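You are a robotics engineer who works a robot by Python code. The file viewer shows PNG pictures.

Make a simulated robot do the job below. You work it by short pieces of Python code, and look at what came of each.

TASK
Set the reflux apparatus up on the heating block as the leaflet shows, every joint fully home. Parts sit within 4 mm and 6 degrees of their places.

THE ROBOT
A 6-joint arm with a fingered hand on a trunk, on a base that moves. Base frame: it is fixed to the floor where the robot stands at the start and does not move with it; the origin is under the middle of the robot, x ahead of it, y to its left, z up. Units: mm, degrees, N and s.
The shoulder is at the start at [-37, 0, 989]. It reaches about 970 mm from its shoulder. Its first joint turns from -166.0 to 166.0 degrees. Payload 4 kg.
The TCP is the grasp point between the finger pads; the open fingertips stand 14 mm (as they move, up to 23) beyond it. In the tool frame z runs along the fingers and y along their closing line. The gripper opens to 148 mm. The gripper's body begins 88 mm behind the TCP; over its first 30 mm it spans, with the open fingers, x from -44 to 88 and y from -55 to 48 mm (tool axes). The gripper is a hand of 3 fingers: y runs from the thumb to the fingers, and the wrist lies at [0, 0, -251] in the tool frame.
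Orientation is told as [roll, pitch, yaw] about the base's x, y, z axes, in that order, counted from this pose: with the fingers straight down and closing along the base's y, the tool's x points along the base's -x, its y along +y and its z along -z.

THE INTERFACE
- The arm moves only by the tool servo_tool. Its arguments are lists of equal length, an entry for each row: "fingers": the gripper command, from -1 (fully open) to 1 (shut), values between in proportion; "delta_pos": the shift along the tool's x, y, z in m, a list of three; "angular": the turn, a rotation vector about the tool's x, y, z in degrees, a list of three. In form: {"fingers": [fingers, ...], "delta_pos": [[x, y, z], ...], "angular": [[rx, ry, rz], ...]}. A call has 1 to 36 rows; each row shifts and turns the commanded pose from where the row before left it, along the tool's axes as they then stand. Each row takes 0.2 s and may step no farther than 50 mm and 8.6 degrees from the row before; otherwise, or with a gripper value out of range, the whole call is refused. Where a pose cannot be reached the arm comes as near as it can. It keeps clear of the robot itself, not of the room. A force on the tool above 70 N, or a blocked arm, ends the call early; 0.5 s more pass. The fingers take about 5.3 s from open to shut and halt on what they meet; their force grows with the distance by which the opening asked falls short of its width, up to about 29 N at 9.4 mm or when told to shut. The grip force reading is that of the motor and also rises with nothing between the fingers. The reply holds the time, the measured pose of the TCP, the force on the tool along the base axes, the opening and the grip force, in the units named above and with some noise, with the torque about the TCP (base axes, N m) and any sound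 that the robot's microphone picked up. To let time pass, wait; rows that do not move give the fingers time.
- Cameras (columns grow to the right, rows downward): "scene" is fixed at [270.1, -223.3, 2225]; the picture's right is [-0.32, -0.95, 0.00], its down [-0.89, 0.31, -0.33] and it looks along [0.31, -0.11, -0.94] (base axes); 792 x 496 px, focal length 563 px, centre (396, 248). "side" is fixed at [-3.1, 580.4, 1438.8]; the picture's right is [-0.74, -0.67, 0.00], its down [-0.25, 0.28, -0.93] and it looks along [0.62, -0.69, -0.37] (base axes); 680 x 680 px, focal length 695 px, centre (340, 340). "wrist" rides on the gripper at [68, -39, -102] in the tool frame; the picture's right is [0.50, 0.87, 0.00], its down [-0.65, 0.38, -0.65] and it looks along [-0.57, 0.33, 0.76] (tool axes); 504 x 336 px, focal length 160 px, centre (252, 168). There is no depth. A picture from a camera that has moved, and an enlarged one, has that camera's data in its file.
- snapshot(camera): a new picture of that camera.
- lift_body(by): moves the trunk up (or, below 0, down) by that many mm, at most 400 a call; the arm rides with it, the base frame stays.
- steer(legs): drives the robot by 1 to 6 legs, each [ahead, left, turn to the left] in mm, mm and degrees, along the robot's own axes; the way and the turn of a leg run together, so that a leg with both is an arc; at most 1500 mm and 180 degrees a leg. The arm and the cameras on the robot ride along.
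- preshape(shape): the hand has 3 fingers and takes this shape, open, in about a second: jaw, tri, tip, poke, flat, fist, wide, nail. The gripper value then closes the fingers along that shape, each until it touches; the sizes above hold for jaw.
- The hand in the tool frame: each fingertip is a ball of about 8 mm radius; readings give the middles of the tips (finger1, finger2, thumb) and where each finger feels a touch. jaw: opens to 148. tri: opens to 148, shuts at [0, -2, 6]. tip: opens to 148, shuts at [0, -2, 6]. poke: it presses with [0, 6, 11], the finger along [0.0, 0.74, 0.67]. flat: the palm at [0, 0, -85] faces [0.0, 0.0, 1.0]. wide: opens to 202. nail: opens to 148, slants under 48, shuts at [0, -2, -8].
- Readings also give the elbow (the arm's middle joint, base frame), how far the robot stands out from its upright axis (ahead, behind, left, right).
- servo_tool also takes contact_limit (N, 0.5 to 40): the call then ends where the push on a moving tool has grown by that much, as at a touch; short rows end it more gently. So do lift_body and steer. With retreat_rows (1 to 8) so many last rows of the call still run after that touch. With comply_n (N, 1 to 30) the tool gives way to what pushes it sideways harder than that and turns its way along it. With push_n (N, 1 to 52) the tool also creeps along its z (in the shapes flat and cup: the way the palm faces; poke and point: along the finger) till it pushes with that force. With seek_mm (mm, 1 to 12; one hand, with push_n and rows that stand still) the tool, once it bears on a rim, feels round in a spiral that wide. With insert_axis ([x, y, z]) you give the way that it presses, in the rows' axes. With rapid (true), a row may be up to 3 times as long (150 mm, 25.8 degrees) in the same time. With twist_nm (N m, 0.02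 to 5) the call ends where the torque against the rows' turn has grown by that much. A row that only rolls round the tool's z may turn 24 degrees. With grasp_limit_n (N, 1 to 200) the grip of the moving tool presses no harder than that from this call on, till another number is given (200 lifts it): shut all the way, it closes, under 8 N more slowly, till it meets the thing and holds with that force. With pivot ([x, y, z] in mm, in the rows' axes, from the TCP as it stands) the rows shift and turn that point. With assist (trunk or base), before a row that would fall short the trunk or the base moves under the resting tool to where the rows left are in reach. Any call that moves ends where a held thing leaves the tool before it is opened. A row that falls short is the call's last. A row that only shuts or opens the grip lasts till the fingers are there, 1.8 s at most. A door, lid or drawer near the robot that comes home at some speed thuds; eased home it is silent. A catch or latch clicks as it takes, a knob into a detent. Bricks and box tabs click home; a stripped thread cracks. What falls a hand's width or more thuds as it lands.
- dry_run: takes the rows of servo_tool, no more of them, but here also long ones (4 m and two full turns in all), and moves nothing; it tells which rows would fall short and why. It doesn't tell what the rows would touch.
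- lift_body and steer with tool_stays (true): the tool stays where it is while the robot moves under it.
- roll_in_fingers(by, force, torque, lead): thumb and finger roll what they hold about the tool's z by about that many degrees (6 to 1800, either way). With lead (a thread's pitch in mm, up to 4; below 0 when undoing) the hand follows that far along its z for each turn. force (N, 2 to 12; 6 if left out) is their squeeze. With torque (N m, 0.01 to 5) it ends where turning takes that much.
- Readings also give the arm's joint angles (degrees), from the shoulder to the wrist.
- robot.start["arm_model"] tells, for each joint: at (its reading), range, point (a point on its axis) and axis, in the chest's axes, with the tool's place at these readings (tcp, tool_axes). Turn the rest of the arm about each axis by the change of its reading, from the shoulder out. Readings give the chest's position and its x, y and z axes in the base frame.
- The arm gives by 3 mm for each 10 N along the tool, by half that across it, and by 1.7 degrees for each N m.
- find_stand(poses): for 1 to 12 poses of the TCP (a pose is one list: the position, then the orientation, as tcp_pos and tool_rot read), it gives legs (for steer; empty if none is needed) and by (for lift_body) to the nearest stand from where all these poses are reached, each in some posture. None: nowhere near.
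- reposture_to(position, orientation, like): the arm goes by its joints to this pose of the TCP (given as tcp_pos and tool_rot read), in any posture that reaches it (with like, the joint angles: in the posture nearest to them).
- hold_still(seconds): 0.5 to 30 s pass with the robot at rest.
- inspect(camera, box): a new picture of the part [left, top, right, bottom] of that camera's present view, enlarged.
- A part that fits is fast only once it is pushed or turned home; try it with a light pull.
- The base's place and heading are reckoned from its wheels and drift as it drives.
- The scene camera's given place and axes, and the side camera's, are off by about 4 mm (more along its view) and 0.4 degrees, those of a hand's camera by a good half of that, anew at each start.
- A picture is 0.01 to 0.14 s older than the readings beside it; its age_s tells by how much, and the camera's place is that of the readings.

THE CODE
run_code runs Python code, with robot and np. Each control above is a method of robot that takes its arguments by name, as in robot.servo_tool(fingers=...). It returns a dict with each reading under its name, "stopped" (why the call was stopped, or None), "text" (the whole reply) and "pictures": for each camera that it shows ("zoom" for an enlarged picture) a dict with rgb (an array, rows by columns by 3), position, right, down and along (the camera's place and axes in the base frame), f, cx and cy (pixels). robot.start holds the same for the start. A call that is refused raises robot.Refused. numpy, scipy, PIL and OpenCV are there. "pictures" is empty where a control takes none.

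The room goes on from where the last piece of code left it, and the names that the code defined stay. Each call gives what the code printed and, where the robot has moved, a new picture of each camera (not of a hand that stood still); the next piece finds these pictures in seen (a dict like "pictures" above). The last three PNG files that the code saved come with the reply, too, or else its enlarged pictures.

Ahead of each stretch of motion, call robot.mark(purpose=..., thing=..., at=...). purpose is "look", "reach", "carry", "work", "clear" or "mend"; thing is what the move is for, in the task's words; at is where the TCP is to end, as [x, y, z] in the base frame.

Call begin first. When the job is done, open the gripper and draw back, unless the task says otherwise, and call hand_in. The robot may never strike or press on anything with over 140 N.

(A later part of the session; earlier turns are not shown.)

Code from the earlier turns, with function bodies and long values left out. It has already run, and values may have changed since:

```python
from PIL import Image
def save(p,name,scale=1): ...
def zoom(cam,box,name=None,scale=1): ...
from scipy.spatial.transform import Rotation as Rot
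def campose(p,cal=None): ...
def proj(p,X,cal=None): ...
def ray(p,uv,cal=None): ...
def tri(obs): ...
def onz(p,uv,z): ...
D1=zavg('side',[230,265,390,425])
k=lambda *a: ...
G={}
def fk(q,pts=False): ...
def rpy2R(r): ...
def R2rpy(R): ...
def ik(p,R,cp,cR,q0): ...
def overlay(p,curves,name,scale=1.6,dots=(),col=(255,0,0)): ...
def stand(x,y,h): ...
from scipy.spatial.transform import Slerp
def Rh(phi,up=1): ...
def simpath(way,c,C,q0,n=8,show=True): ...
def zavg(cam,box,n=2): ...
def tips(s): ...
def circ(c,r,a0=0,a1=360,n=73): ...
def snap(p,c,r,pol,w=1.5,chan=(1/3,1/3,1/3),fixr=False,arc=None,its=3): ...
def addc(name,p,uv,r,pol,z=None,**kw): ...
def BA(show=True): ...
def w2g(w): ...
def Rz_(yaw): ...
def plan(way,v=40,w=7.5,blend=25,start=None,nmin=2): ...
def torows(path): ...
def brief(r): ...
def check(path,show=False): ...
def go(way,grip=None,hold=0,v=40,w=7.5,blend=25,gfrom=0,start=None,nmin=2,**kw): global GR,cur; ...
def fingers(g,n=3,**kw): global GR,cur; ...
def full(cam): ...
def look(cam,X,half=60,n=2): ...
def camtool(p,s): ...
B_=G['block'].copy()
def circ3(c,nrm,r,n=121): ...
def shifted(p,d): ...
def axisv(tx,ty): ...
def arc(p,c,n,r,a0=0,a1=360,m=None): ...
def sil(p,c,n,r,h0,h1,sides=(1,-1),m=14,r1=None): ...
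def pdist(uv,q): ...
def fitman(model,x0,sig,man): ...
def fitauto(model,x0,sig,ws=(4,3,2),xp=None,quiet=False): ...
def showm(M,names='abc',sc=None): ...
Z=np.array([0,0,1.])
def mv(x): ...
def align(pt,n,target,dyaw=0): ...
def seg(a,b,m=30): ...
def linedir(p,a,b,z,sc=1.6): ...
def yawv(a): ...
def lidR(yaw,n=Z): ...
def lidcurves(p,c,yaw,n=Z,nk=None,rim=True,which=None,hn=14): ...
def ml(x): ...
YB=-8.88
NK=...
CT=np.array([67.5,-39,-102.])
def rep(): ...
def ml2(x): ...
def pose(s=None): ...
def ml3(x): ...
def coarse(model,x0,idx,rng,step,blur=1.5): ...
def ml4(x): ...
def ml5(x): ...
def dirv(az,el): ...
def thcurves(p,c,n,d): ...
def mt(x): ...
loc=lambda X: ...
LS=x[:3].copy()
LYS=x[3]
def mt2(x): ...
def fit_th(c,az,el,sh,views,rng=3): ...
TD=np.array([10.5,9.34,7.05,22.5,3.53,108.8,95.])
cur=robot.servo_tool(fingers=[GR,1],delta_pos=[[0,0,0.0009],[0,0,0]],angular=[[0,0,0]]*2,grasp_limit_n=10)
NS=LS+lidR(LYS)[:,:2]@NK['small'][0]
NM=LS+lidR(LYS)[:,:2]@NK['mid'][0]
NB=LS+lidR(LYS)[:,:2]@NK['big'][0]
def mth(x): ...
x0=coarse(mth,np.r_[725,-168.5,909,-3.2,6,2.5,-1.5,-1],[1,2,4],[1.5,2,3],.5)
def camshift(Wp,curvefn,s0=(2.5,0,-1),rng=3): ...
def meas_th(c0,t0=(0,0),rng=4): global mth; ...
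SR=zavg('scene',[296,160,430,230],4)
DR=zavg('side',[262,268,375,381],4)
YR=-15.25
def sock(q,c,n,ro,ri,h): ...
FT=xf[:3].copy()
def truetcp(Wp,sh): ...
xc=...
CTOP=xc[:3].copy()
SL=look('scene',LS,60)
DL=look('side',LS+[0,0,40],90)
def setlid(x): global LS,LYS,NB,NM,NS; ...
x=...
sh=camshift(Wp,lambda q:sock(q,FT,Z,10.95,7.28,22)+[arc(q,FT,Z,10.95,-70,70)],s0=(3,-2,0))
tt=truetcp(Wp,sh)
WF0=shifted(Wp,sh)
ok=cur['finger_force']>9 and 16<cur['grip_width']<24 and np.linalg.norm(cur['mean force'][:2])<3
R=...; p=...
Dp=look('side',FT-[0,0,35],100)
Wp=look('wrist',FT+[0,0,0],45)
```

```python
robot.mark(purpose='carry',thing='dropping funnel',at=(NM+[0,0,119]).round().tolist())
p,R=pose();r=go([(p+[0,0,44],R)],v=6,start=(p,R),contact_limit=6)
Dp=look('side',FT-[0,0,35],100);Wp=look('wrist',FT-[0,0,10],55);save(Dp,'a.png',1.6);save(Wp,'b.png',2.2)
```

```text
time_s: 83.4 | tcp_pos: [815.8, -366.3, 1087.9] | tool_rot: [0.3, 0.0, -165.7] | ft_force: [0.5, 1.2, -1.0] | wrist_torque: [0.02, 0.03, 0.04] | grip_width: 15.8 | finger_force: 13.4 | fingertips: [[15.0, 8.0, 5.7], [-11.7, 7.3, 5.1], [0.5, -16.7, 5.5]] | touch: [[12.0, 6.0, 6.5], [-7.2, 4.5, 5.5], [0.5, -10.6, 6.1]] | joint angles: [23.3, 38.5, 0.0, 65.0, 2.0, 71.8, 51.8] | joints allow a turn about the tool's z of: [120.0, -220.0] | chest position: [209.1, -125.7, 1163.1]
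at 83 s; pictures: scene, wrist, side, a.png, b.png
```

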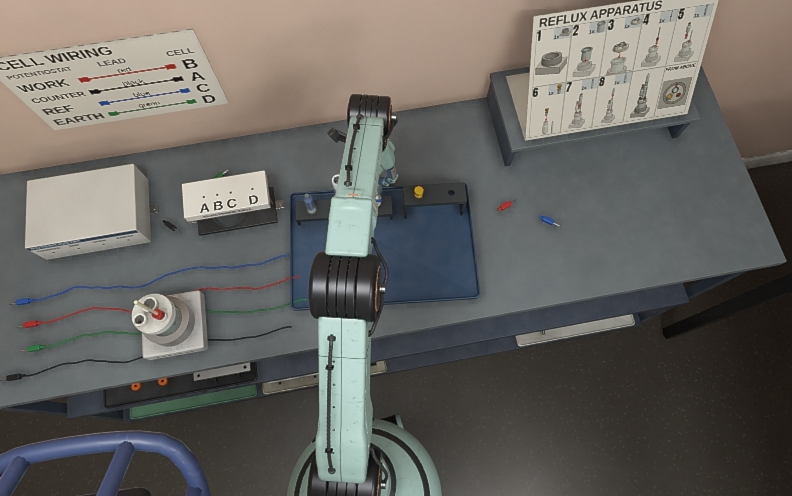

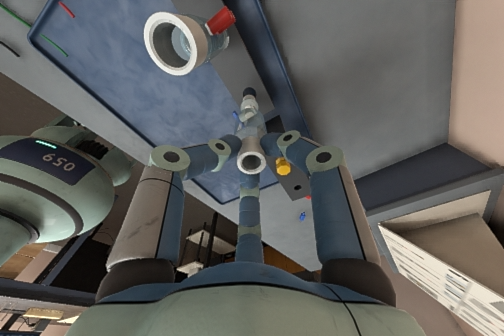

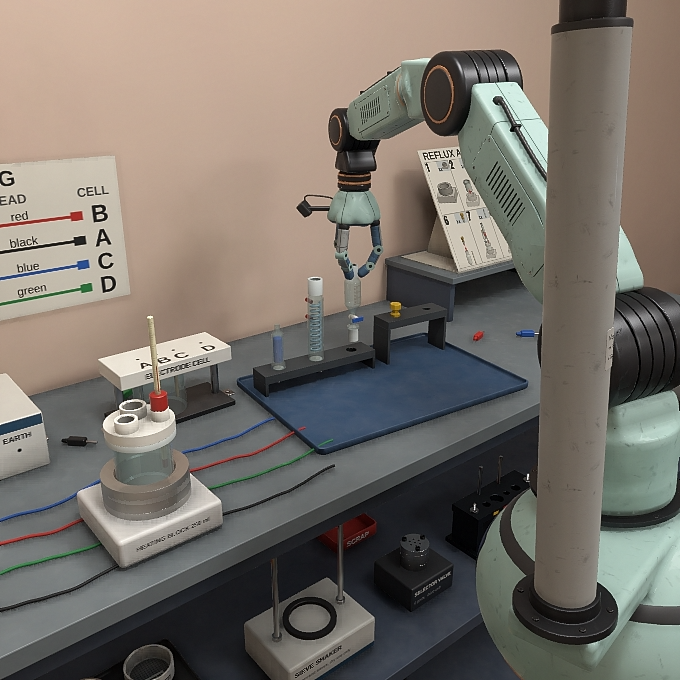

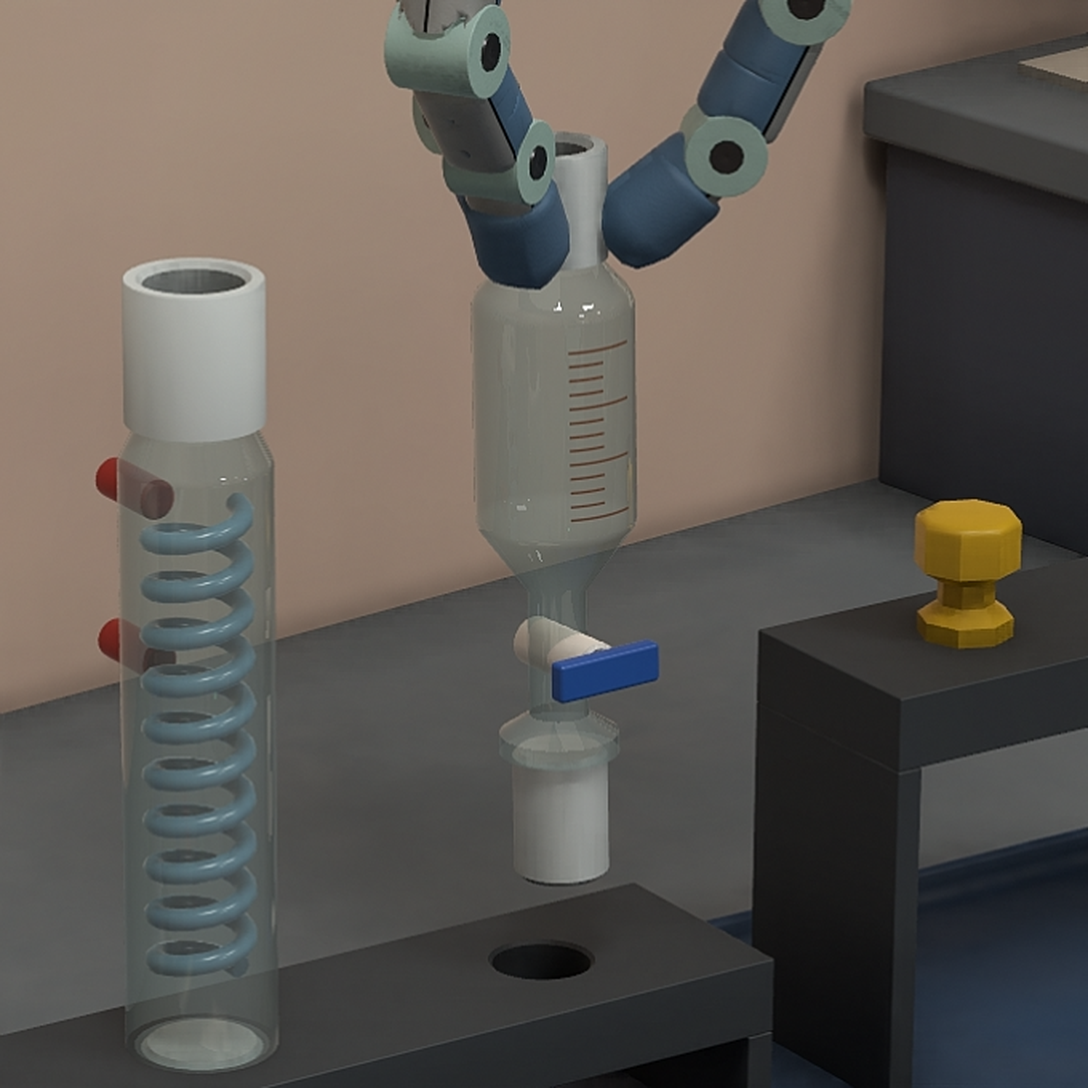

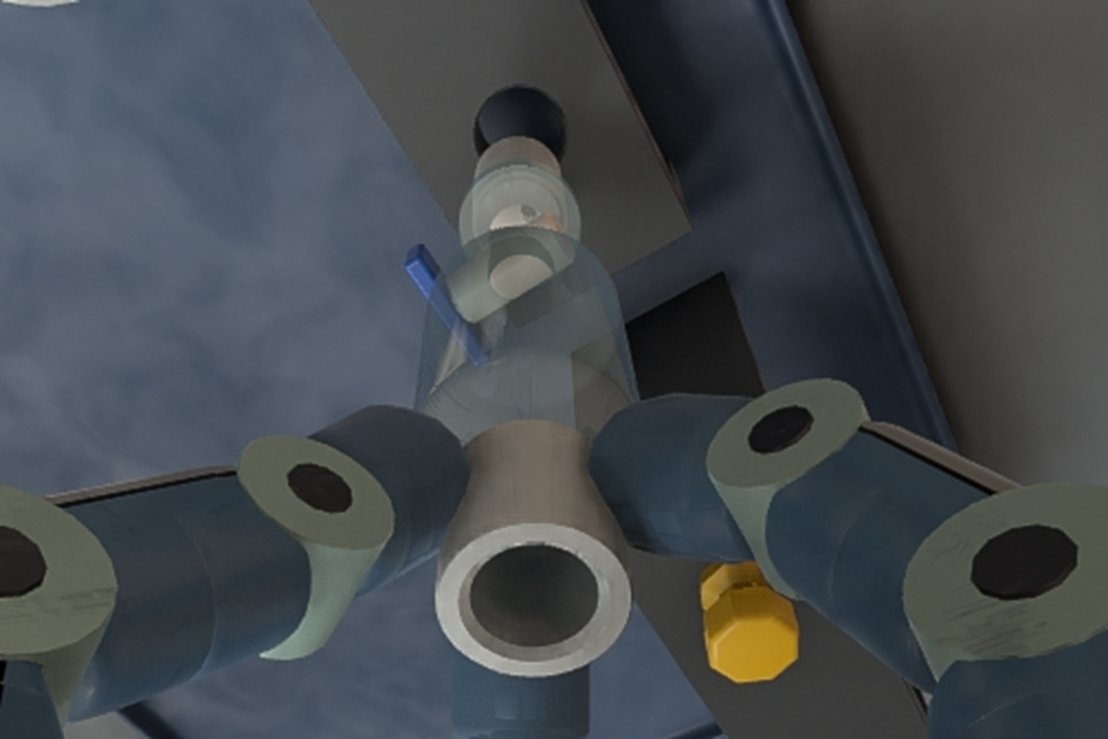

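```python
def boxsil(q,c,Rb,h,m=8):
    o,_=campose(q);ol=Rb.T@(o-c);out=[]
    for i in range(3):
        j,k_=(i+1)%3,(i+2)%3
        for sj in (1,-1):
            for sk in (1,-1):
                if (sj*ol[j]>h[j])!=(sk*ol[k_]>h[k_]):
                    a=np.zeros(3);a[j]=sj*h[j];a[k_]=sk*h[k_];b=a.copy();a[i]=-h[i]*.8;b[i]=h[i]*.8
                    out.append(seg(c+Rb@a,c+Rb@b,max(4,int(h[i]*2))))
    return out
def handle(q,c,n,yaw,hd):
    Rl=lidR(yaw,n);return boxsil(q,c+Rl@[hd[0],0,hd[1]],Rl,hd[2:])
Xh,e=tri([(SR,np.array([945,651])/2),(DR,np.array([1018,803])/1.8)]);h0=lidR(YR).T@(Xh-FT);print(h0,e)
HD=fitauto(lambda x:[(q,handle(q,FT,Z,-15.28,x)) for q in (SR,DR,WF0)],[h0[0],h0[2],1.5,11.8,3.8],np.ones(5),ws=(4,3,2))
def funcurves(q,c,n,yaw):
    cs=sil(q,c,n,9.5,-147.5,-129)+[arc(q,c-148.5*n,n,9.5,-80,80)]+sil(q,c,n,15.9,-76,-34,m=20)+handle(q,c,n,yaw,HD)
    if q['cam']=='wrist': cs+=[arc(q,c,n,10.95),arc(q,c-1.2*n,n,7.28,80,280),arc(q,c-22*n,n,10.95,-50,50),arc(q,c-77.5*n,n,15.9,-70,70)]
    else: cs+=sil(q,c,n,10.95,-8,-1,m=6)+[arc(q,c,n,10.95,90,270,14)]
    return cs
def mf(x):
    n=axisv(x[3],x[4]);Ws=shifted(Wp,x[6:9]);return [(Dp,funcurves(Dp,x[:3],n,x[5])),(Ws,funcurves(Ws,x[:3],n,x[5])+[arc(Ws,FT-124.2*Z,Z,10.3,-100,100),seg(G['rackFR'],G['rackFR']+48*yawv(YR)),seg(G['rackFR']+20*yawv(YR+90),G['rackFR']+70*yawv(YR+90))])]
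sh=camshift(Wp,lambda q:[arc(q,FT-124.2*Z,Z,10.3,-100,100),seg(G['rackFR']+20*yawv(YR+90),G['rackFR']+70*yawv(YR+90)),seg(G['rack2BL'],G['rack2BL']-40*yawv(YR+90))],s0=(4,-2,0))
x0=coarse(mf,np.r_[truetcp(Wp,sh)+[1.2,1,5.6],1,1,-15.3,sh],[3,4],1.5,.25)
x=fitauto(mf,x0,np.r_[2,2,2,2,2,3,1,1,.5],ws=(6,4,3,2));showm(mf(x))
n=axisv(x[3],x[4]);c=x[:3];tt=truetcp(Wp,x[6:9])
```

```text
[ -15.8    -0.2  -103.05] [0.05518009155937216, 0.05518009155945398]
Traceback (most recent call last):
  File "code59", line 15, in <module>
    HD=fitauto(lambda x:[(q,handle(q,FT,Z,-15.28,x)) for q in (SR,DR,WF0)],[h0[0],h0[2],1.5,11.8,3.8],np.ones(5),ws=(4,3,2))
  File "code25", line 43, in fitauto
    s=least_squares(f,x,loss='cauchy',max_nfev=40);x=s.x
  File "code25", line 42, in f
    return np.concatenate([((proj(p,np.vstack(cs))-Q)*N).sum(1)*Wt/0.5 for (p,cs),(Q,N,Wt) in zip(model(x),data)]+[np.repeat((x-xp)/sig/3,9)])
                             ~~~~~~~~~~~~~~~~~~~~~^~
ValueError: operands could not be broadcast together with shapes (66,2) (68,2)
at 83 s; pictures: none, as the robot has not moved
```

```python
_bx={}
def boxsil(q,c,Rb,h):
    o,_=campose(q);ol=Rb.T@(o-c);key=(id(q['rgb']))
    if key not in _bx:
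        _bx[key]=(q['rgb'],[(i,sj,sk) for i in range(3) for sj in (1,-1) for sk in (1,-1) if (sj*ol[(i+1)%3]>h[(i+1)%3])!=(sk*ol[(i+2)%3]>h[(i+2)%3])])
    out=[]
    for i,sj,sk in _bx[key][1]:
        j,k_=(i+1)%3,(i+2)%3;a=np.zeros(3);a[j]=sj*h[j];a[k_]=sk*h[k_];b=a.copy();a[i]=-h[i]*.8;b[i]=h[i]*.8
        out.append(seg(c+Rb@a,c+Rb@b,(4,24,8)[i]))
    return out
HD=fitauto(lambda x:[(q,handle(q,FT,Z,-15.28,x)) for q in (SR,DR,WF0)],[h0[0],h0[2],1.5,11.8,3.8],np.ones(5),ws=(4,3,2))
def funcurves(q,c,n,yaw):
    cs=sil(q,c,n,9.5,-147.5,-129)+[arc(q,c-148.5*n,n,9.5,-80,80)]+sil(q,c,n,15.9,-76,-34,m=20)+handle(q,c,n,yaw,HD)
    if q['cam']=='wrist': cs+=[arc(q,c,n,10.95),arc(q,c-1.2*n,n,7.28,80,280),arc(q,c-22*n,n,10.95,-50,50),arc(q,c-77.5*n,n,15.9,-70,70)]
    else: cs+=sil(q,c,n,10.95,-8,-1,m=6)+[arc(q,c,n,10.95,90,270,14)]
    return cs
def mf(x):
    n=axisv(x[3],x[4]);Ws=shifted(Wp,x[6:9]);return [(Dp,funcurves(Dp,x[:3],n,x[5])),(Ws,funcurves(Ws,x[:3],n,x[5])+[arc(Ws,FT-124.2*Z,Z,10.3,-100,100),seg(G['rackFR'],G['rackFR']+48*yawv(YR)),seg(G['rackFR']+20*yawv(YR+90),G['rackFR']+70*yawv(YR+90))])]
sh=camshift(Wp,lambda q:[arc(q,FT-124.2*Z,Z,10.3,-100,100),seg(G['rackFR']+20*yawv(YR+90),G['rackFR']+70*yawv(YR+90)),seg(G['rack2BL'],G['rack2BL']-40*yawv(YR+90))],s0=(4,-2,0))
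x0=coarse(mf,np.r_[truetcp(Wp,sh)+[1.2,1,5.6],1,1,-15.3,sh],[3,4],1.5,.25)
x=fitauto(mf,x0,np.r_[2,2,2,2,2,3,1,1,.5],ws=(6,4,3,2));showm(mf(x))
n=axisv(x[3],x[4]);c=x[:3];tt=truetcp(Wp,x[6:9])
```

```text
auto [ -16.   -102.91    1.97   11.73    3.43] sd [0.04 0.04 0.05 0.05 0.04]
auto [ 819.85 -370.38 1092.92    1.72   -0.07  -13.33    4.09   -4.56    0.31] sd [0.06 0.07 0.04 0.02 0.02 0.2  0.07 0.08 0.12]
at 83 s; pictures: a.png, b.png
```

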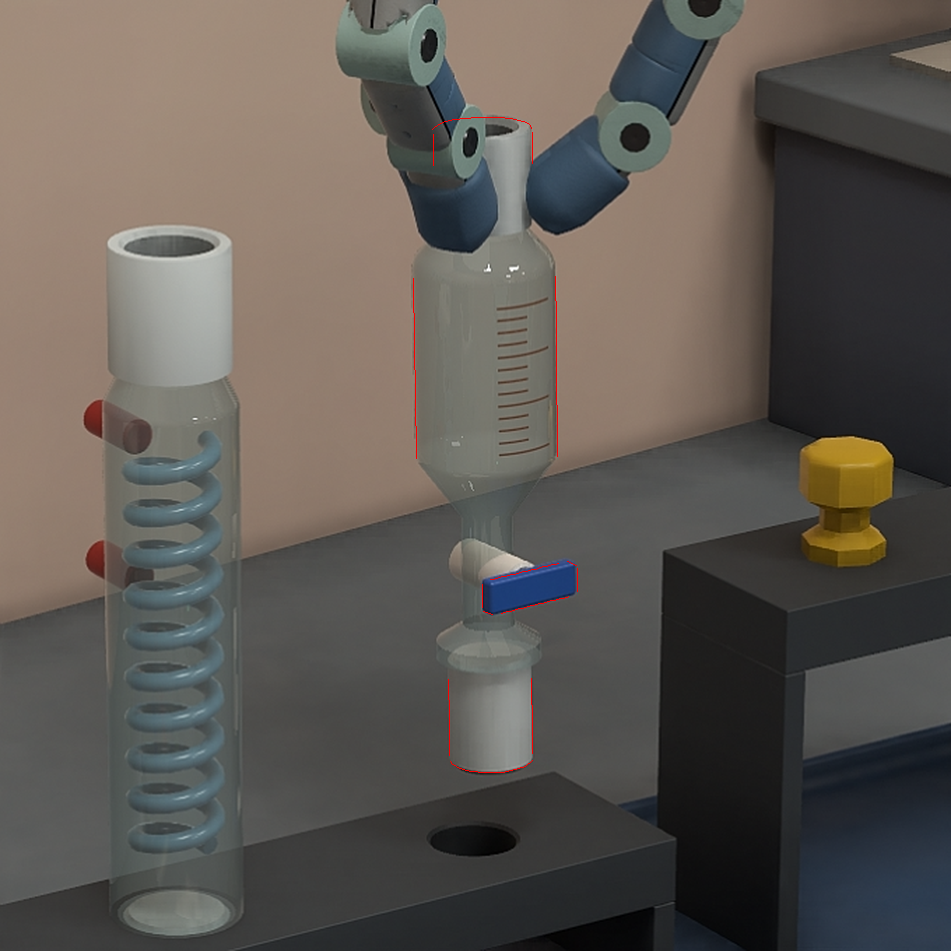

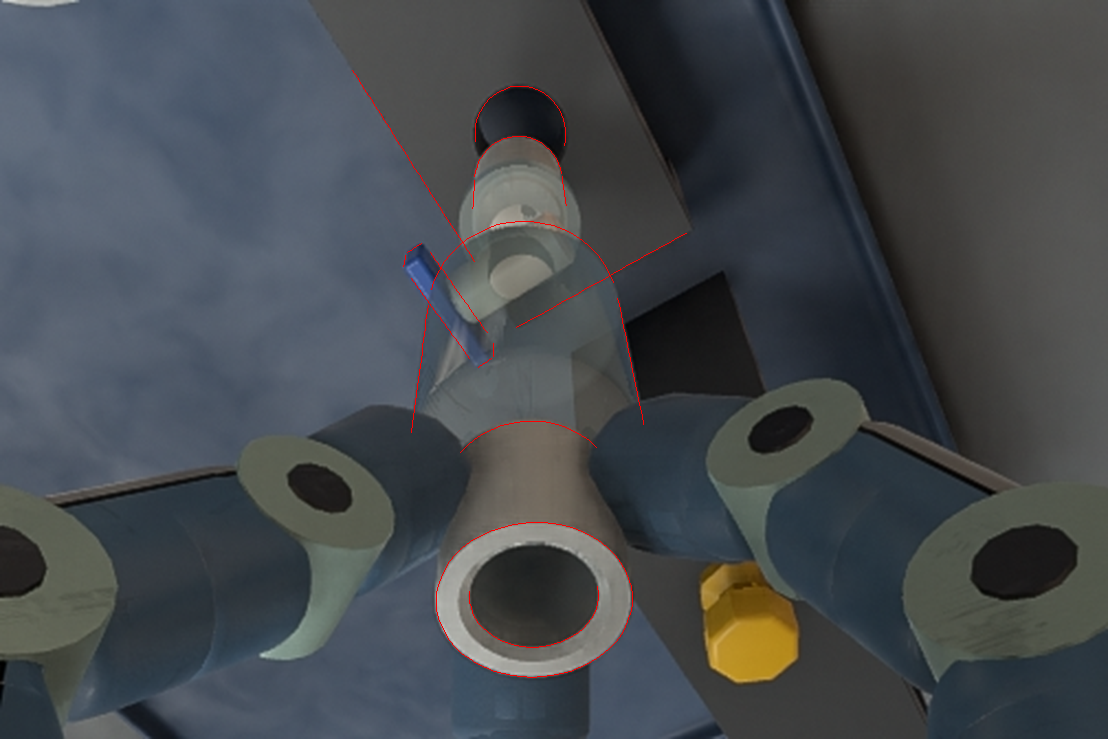

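```python
tp,tR=align(c-150*n,n,NM+[-2,-2,9],YB-x[5]);p,R=pose();print(tp,R2rpy(tR))
sl=Slerp([0,1],Rot.from_matrix([R,tR]))
way=[([752,-345,1115],sl(.15).as_matrix()),([748,150,1215],sl(.85).as_matrix()),([722,206,1208],tR),(tp,tR)]
path=plan(way,v=32,blend=35);P_=np.array([q for q,_ in path])
print('clear cond',np.hypot(*(P_[:,:2]-CTOP[:2]).T).min(),'therm',np.hypot(*(P_[:,:2]-NS[:2]).T).min())
r=go(way,v=32,blend=35,hold=1);rep()
def meas_f(c0,rng=4):
    global mf
    Dp=look('side',c0-[0,0,90],105);Wp=look('wrist',c0-[0,0,85],75);Wz=look('wrist',NM+[0,0,10],30)
    lc=lambda q:lidcurves(q,LS,LYS,which=('big','mid'))+[arc(q,B_,Z,55,-60,60)]
    sh=camshift(Wp,lc,s0=(2.5,-1,0))
    def mf(x):
        n=axisv(x[3],x[4]);Ws=shifted(Wp,x[6:9]);W2_=shifted(Wz,x[6:9]);return [(Dp,funcurves(Dp,x[:3],n,x[5])),(Ws,funcurves(Ws,x[:3],n,x[5])+lc(Ws)),(W2_,funcurves(W2_,x[:3],n,x[5])+lc(W2_))]
    top=truetcp(Wp,sh)+rpy2R(cur['tool_rot'])@cF
    x0=coarse(mf,np.r_[top,0,0,YB,sh],[3,4],1.5,.25)
    x=fitauto(mf,x0,np.r_[2,2,2,2,2,3,1,1,1],ws=(5,4,3,2));n=axisv(x[3],x[4]);print('tip',x[:3]-150*n-NM,'top',x[:3]-NM);return x
cF=R.T@(c-tt)
x=meas_f(NM+[0,0,158]);showm(mf(x)[:2])
```

```text
[ 675.47  202.81 1198.16] [   0.79    1.65 -161.24]
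clear cond 79.82713471901845 therm 45.37422658747793
time_s: 88.7 | tcp_pos: [673.8, 201.6, 1200.1] | tool_rot: [0.3, 1.6, -161.1] | ft_force: [0.1, 0.6, -0.8] | wrist_torque: [-0.01, 0.0, 0.03] | grip_width: 16.7 | finger_force: 8.8 | fingertips: [[15.0, 8.0, 5.7], [-13.6, 7.3, 6.0], [0.5, -16.7, 5.5]] | touch: [[11.4, 4.8, 5.6], [-8.0, 6.0, 6.2], [0.8, -10.9, 6.3]] | joint angles: [-39.2, 21.0, 0.0, 76.8, -4.1, 77.0, 111.1] | joints allow a turn about the tool's z of: [60.0, -280.0] | chest position: [209.2, -125.7, 1163.1]
tcp [ 673.8  201.6 1200.1] via cam [ 674.36  200.96 1200.06] fk [ 673.64  202.11 1200.9 ]
auto [ 676.73  199.63 1207.06   -1.05   -1.19   -8.68    2.83   -0.83    0.63] sd [0.06 0.05 0.04 0.02 0.03 0.15 0.03 0.04 0.11]
tip [-2.67  1.62 11.68] top [ -5.42  -1.49 161.63]
at 89 s; pictures: scene, wrist, side, a.png, b.png
```

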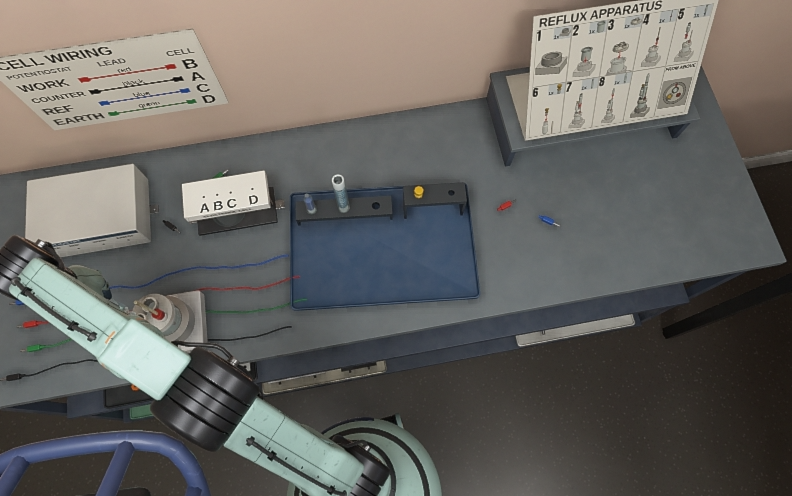

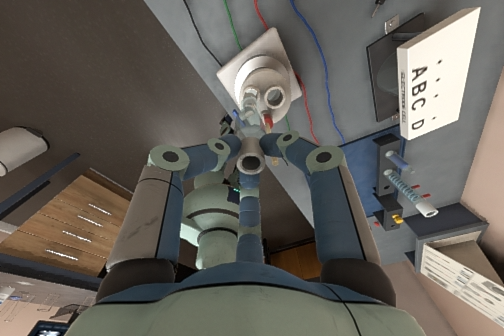

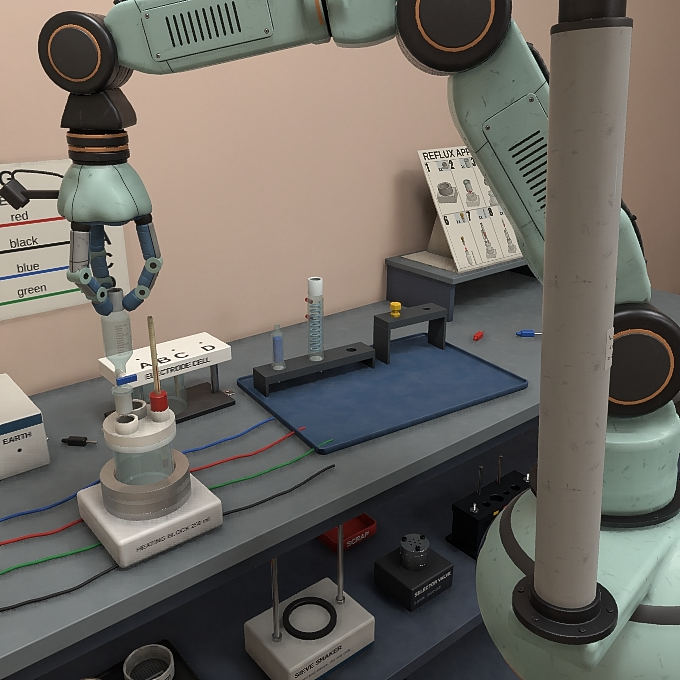

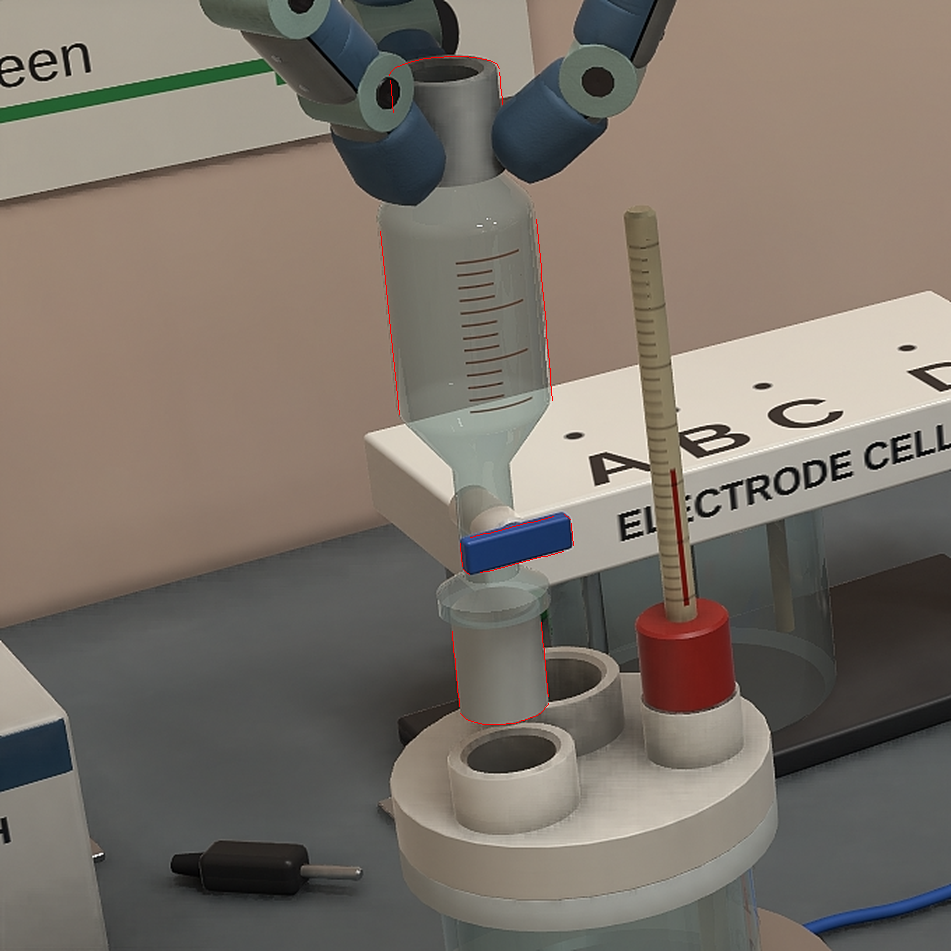

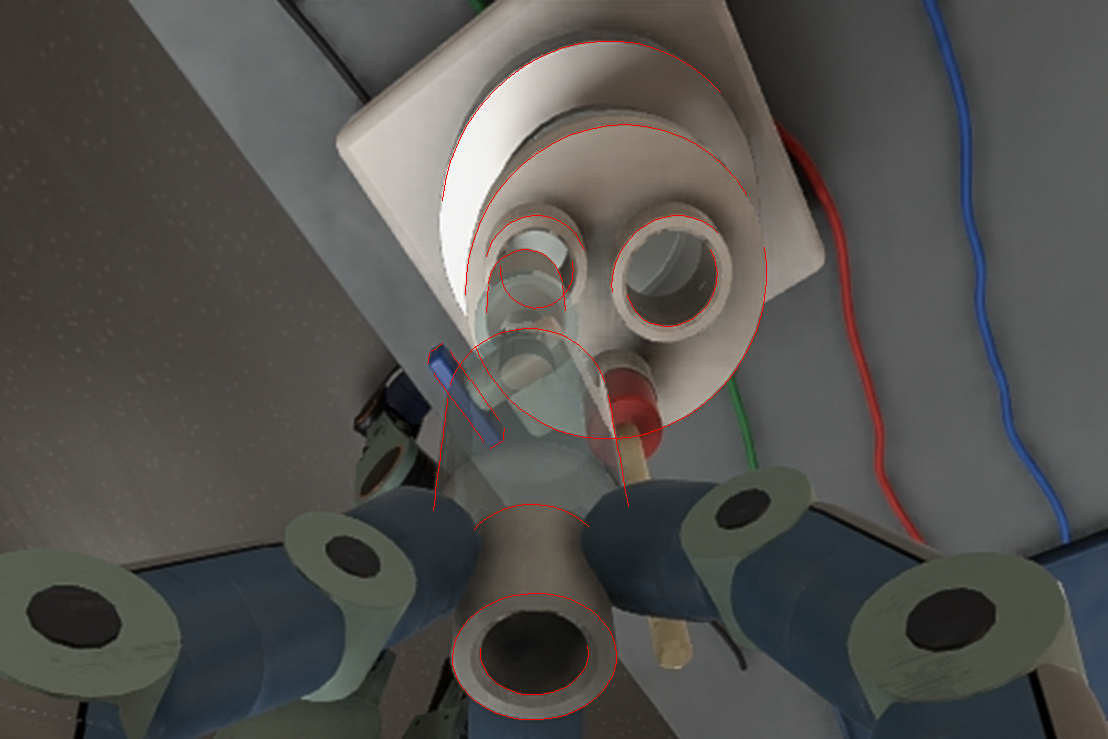

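```python
n=axisv(x[3],x[4]);c=x[:3]
tp,tR=align(c-150*n,n,NM+[0,0,3],YB-x[5])
r=go([(tp,tR)],v=7,w=3,hold=1)
x=meas_f(NM+[0,0,153]);showm([mf(x)[0],mf(x)[2]],sc=1.5)
```

```text
time_s: 90.0 | tcp_pos: [678.7, 203.0, 1192.5] | tool_rot: [1.2, 0.4, -161.1] | ft_force: [0.4, -0.2, -0.4] | wrist_torque: [0.02, 0.0, 0.01] | grip_width: 16.7 | finger_force: 9.1 | fingertips: [[15.0, 8.0, 5.7], [-13.6, 7.3, 6.0], [0.5, -16.7, 5.5]] | touch: [[10.6, 5.6, 6.0], [-8.1, 6.2, 6.5], [1.7, -11.6, 6.2]] | joint angles: [-39.1, 23.1, 0.0, 74.9, -4.5, 78.3, 111.0] | joints allow a turn about the tool's z of: [60.0, -280.0] | chest position: [209.1, -125.8, 1163.1]
auto [ 682.81  200.65 1198.96   -0.23   -0.1    -8.91    4.69   -1.48   -0.73] sd [0.06 0.04 0.04 0.02 0.02 0.13 0.03 0.04 0.11]
tip [ 1.27 -0.21  3.52] top [  0.66  -0.47 153.52]
at 90 s; pictures: scene, wrist, side, a.png, b.png
```

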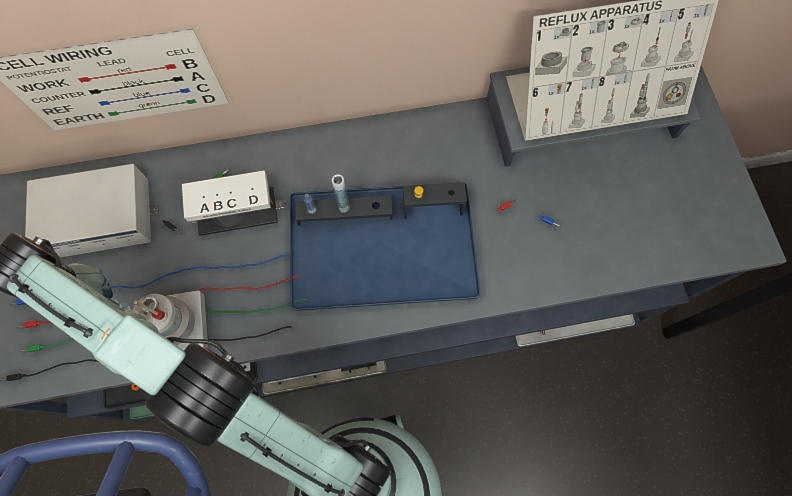

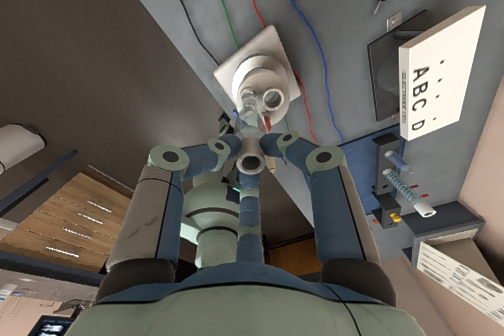

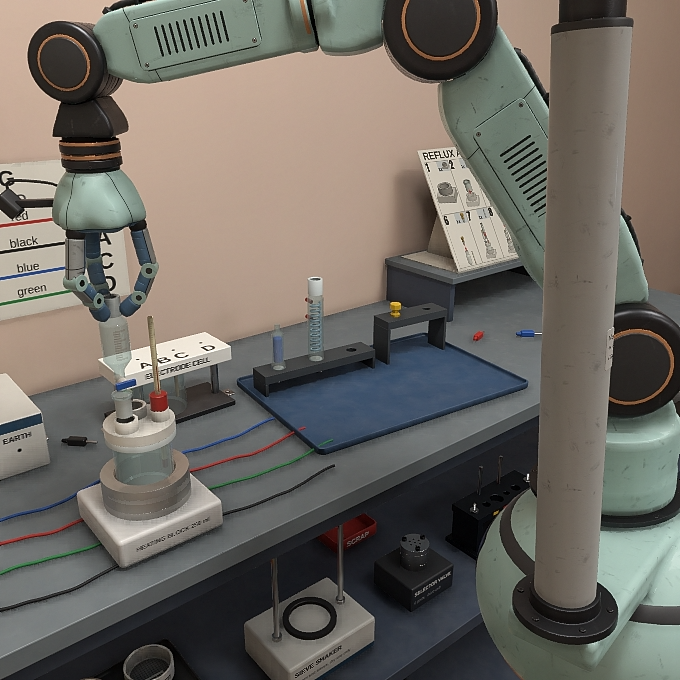

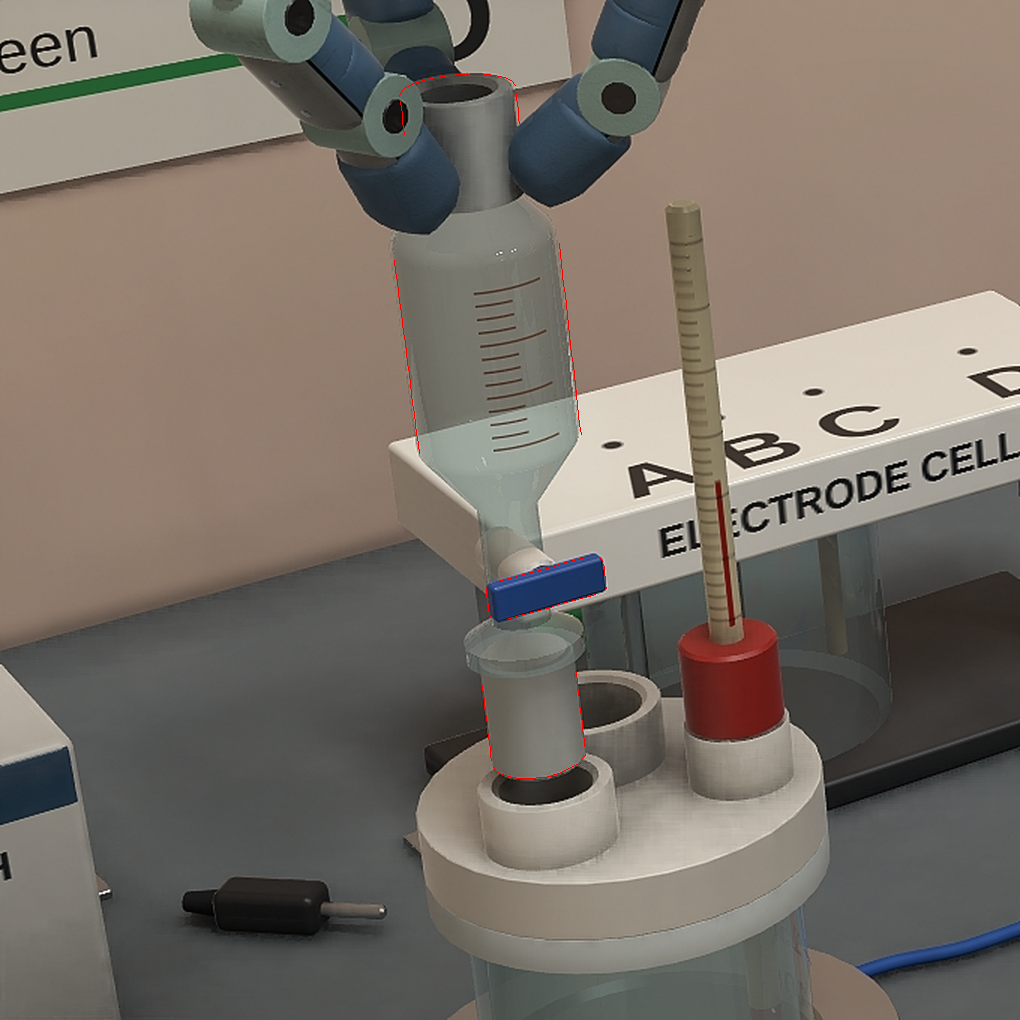

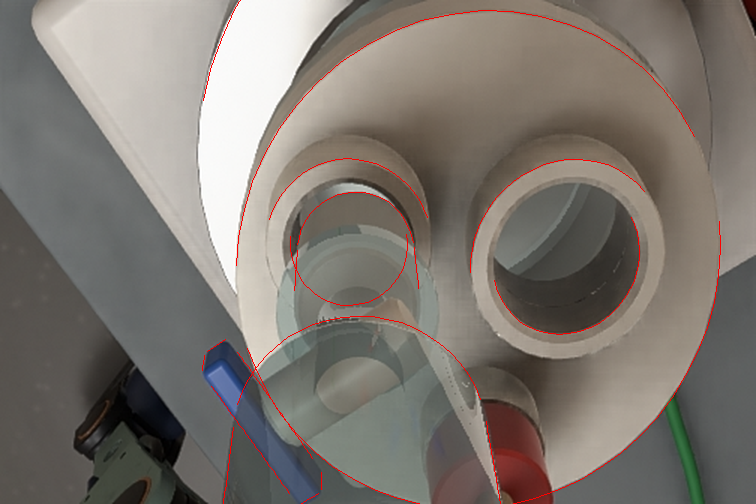

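```python
robot.mark(purpose='work',thing='dropping funnel',at=[678,203,1163])
n=axisv(x[3],x[4]);c=x[:3]
tp,tR=align(c-150*n,n,NM+[0,0,1.5],0);p,R=pose()
r=go([(tp,tR),(tp-[0,0,32],tR)],v=3.5,blend=1,contact_limit=7);print(pose()[0]-p)
x=meas_f(NM+[0,0,124]);Dz=look('side',NM+[0,0,20],30);save(Dz,'a.png',1.5)
```

```text
time_s: 93.2 | tcp_pos: [678.2, 203.4, 1162.2] | tool_rot: [1.3, 0.0, -161.1] | ft_force: [0.2, -0.4, 1.8] | wrist_torque: [0.02, 0.02, -0.02] | grip_width: 16.8 | finger_force: 12.9 | fingertips: [[15.0, 8.0, 5.7], [-12.5, 6.6, 4.8], [0.5, -16.7, 5.5]] | touch: [[10.8, 5.0, 6.2], [-5.9, 4.4, 5.6], [2.0, -10.8, 5.7]] | joint angles: [-38.9, 24.0, 0.0, 78.5, -4.5, 74.1, 111.2] | joints allow a turn about the tool's z of: [60.0, -280.0] | chest position: [209.0, -125.8, 1163.1] | stopped in row 12: the force on the tool changed by as much as was asked; the commanded pose now lies on the row's line, as far along as the tool got
[ -0.42   0.25 -30.87]
auto [ 681.9   201.89 1169.31    0.11    0.29   -8.79    4.09   -1.23    1.35] sd [0.05 0.04 0.04 0.03 0.04 0.14 0.03 0.04 0.1 ]
tip [ -0.53   0.01 -26.13] top [ -0.25   0.77 123.87]
at 93 s; pictures: scene, wrist, side, a.png
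```

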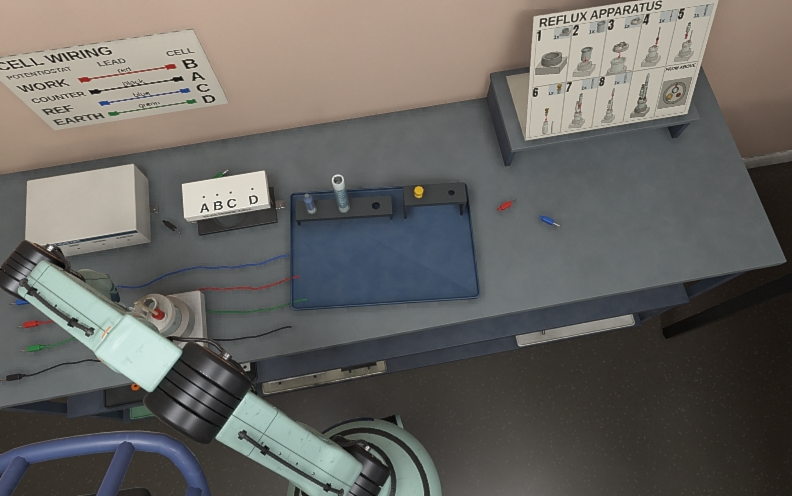

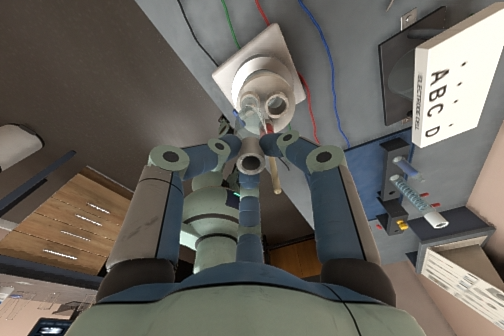

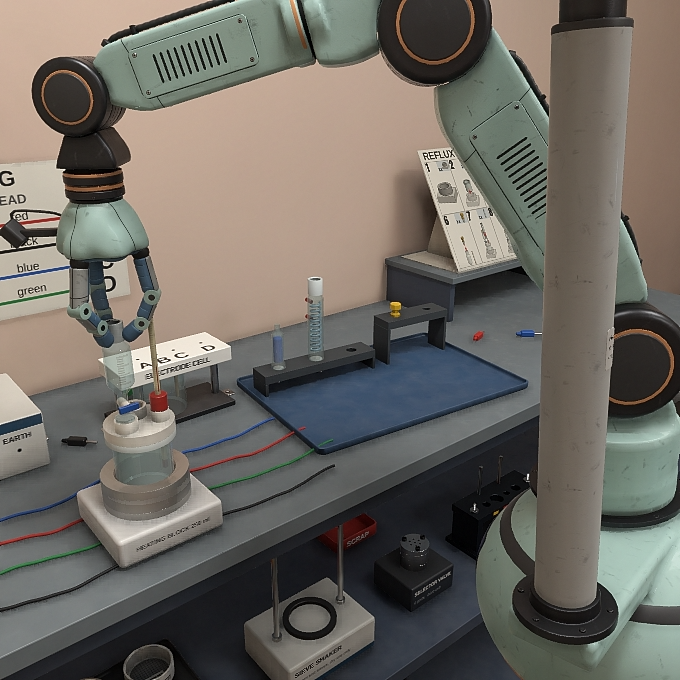

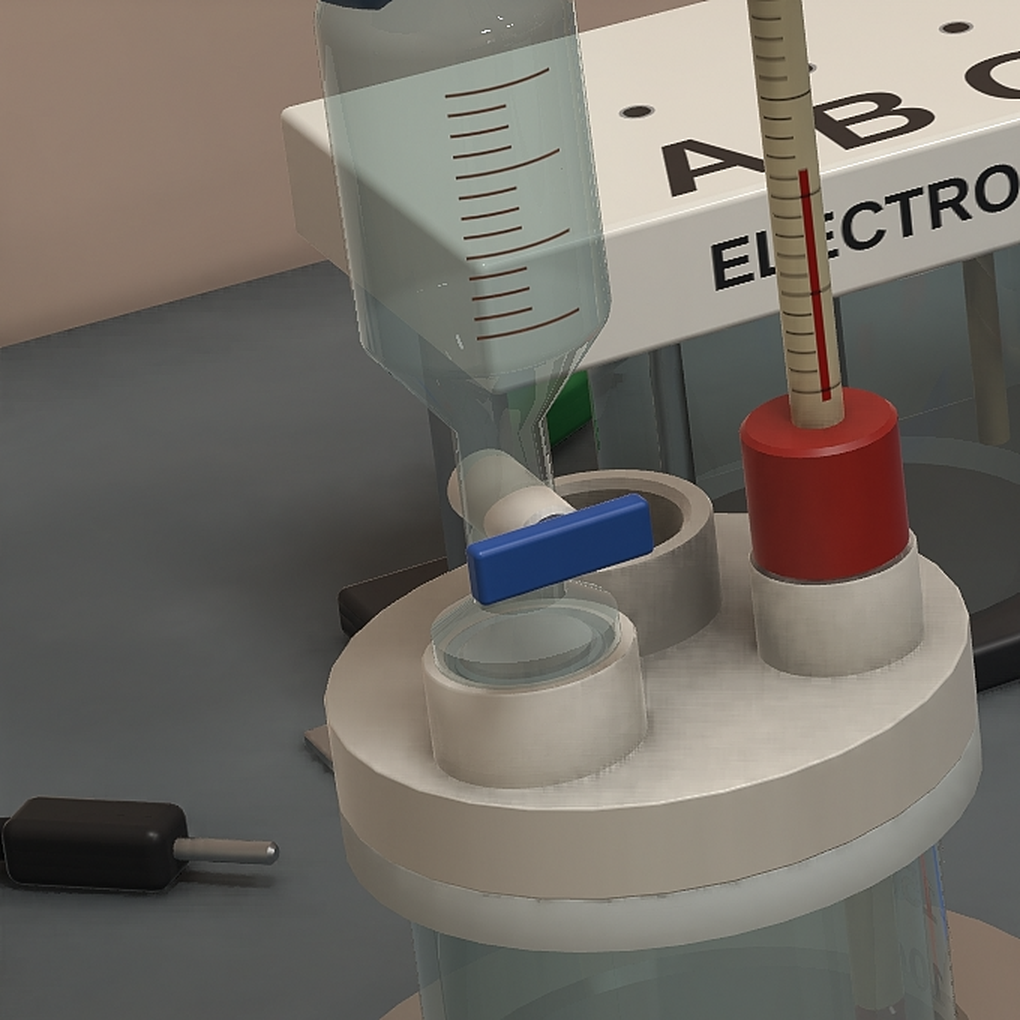

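```python
def octring(q,c,n,yaw,r,part,yaw0):
    o,_=campose(q);az=np.degrees(np.arctan2(o[1]-c[1],o[0]-c[0]));key=('oct',id(q['rgb']))
    az=_bx.setdefault(key,(q['rgb'],az))[1];Rl=lidR(yaw,n);out=[]
    for k_ in range(8):
        cs_=np.cos(np.radians(yaw0+45*k_+22.5-az))
        if (part=='far' and cs_<-0.05) or (part=='near' and cs_>0.25) or part=='all':
            a=c+Rl@(r*yawv(45*k_));b=c+Rl@(r*yawv(45*k_+45));out.append(seg(a+.12*(b-a),a+.88*(b-a),8))
    return out
def stopcurves(q,c,n,yaw,d,yaw0):
    return octring(q,c,n,yaw,d[0],'far',yaw0)+octring(q,c-d[2]*n,n,yaw,d[1],'near',yaw0)+octring(q,c-d[4]*n,n,yaw,d[3],'near',yaw0)
SP=G['stop'].copy();Ss=look('scene',SP,40);Ds=look('side',SP,40)
ms=lambda x:[(q,stopcurves(q,x[:3],Z,x[3],x[4:],YR)) for q in (Ss,Ds)]
x0=coarse(ms,np.r_[SP+[.5,-.3,0],YR,10,11,13,10,25.8],[4,6],[1.5,2],.5)
xs=fitauto(ms,x0,np.r_[1,1,1,1,1,.5,1,.5,1],ws=(4,3,2));SP=xs[:3].copy();SD=xs[4:].copy()
def crop(q,cs,X,hw,sc):
    overlay(q,cs,'t.jpg',sc);u,v=proj(q,X)[0]*sc;return Image.open('t.jpg').crop((int(u-hw*sc),int(v-hw*sc),int(u+hw*sc),int(v+hw*sc)))
def side_by(ims,name):
    o=Image.new('RGB',(sum(i.width for i in ims),max(i.height for i in ims)));x_=0
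    for i in ims:o.paste(i,(x_,0));x_+=i.width
    o.save(name)
side_by([crop(q,cs,SP-[0,0,12],70,4) for q,cs in ms(xs)],'a.png')
robot.mark(purpose='clear',thing='dropping funnel',at=[678,203,1210])
fingers(w2g(36),n=1)
p,R=pose();Rs=Rz_(-157.8);BIAS=np.array([2.2,-1.6,0.3])
robot.mark(purpose='reach',thing='stopper',at=SP.round().tolist())
r=go([(p+[0,0,52],R),([745,-330,1150],Rs),(SP+[-2,2,75],Rs),(SP+[0,0,28]-BIAS,Rs)],v=38,blend=22,hold=1);rep()
Wp=look('wrist',SP-[0,0,12],35);Ds=look('side',SP,40)
xs2=fitauto(lambda x:[(Ds,stopcurves(Ds,x,Z,xs[3],SD,YR))],SP,np.array([1,1,.01]),ws=(4,2))
sh=camshift(Wp,lambda q:stopcurves(q,SP,Z,xs[3],SD,YR),s0=(3.5,-2,0));tt=truetcp(Wp,sh);print(sh,SP-tt)
overlay(shifted(Wp,sh),stopcurves(shifted(Wp,sh),SP,Z,xs[3],SD,YR),'b.png',2)
```

```text
auto [ 790.85 -469.23  999.8   -15.16   10.71   10.91   10.71    8.79   26.06] sd [0.07 0.09 0.08 0.67 0.1  0.11 0.1  0.14 0.1 ]
time_s: 94.2 | tcp_pos: [677.7, 202.9, 1161.8] | tool_rot: [1.3, -0.1, -161.1] | ft_force: [1.1, 0.0, -0.4] | mean force: [-0.38, -0.23, 1.11] | wrist_torque: [0.04, 0.02, 0.04] | grip_width: 37.2 | finger_force: 0.2 | fingertips: [[23.5, 12.5, 5.9], [-21.4, 12.8, 5.0], [0.0, -26.1, 6.6]] | joint angles: [-38.9, 24.0, 0.0, 78.5, -4.5, 74.1, 111.2] | joints allow a turn about the tool's z of: [60.0, -280.0] | chest position: [209.1, -125.7, 1163.1]
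time_s: 99.4 | tcp_pos: [786.1, -467.9, 1026.1] | tool_rot: [-0.1, -0.1, -158.1] | ft_force: [0.0, -0.6, -0.5] | wrist_torque: [-0.01, -0.02, -0.01] | grip_width: 37.5 | finger_force: 0.0 | fingertips: [[23.5, 12.5, 5.9], [-21.4, 12.8, 5.0], [0.0, -26.1, 6.6]] | joint angles: [32.6, 45.9, 0.0, 62.2, 2.8, 67.9, 34.5] | joints allow a turn about the tool's z of: [130.0, -200.0] | chest position: [209.2, -125.8, 1163.1]
tcp [ 786.1 -467.9 1026.1] via cam [ 785.89 -467.46 1025.45] fk [ 785.91 -468.07 1025.14]
auto [ 790.74 -469.13  999.8 ] sd [0.1  0.1  0.01]
[ 3.91 -3.09  0.67] [  2.01   0.58 -26.31]
at 99 s; pictures: scene, wrist, side, a.png, b.png
```

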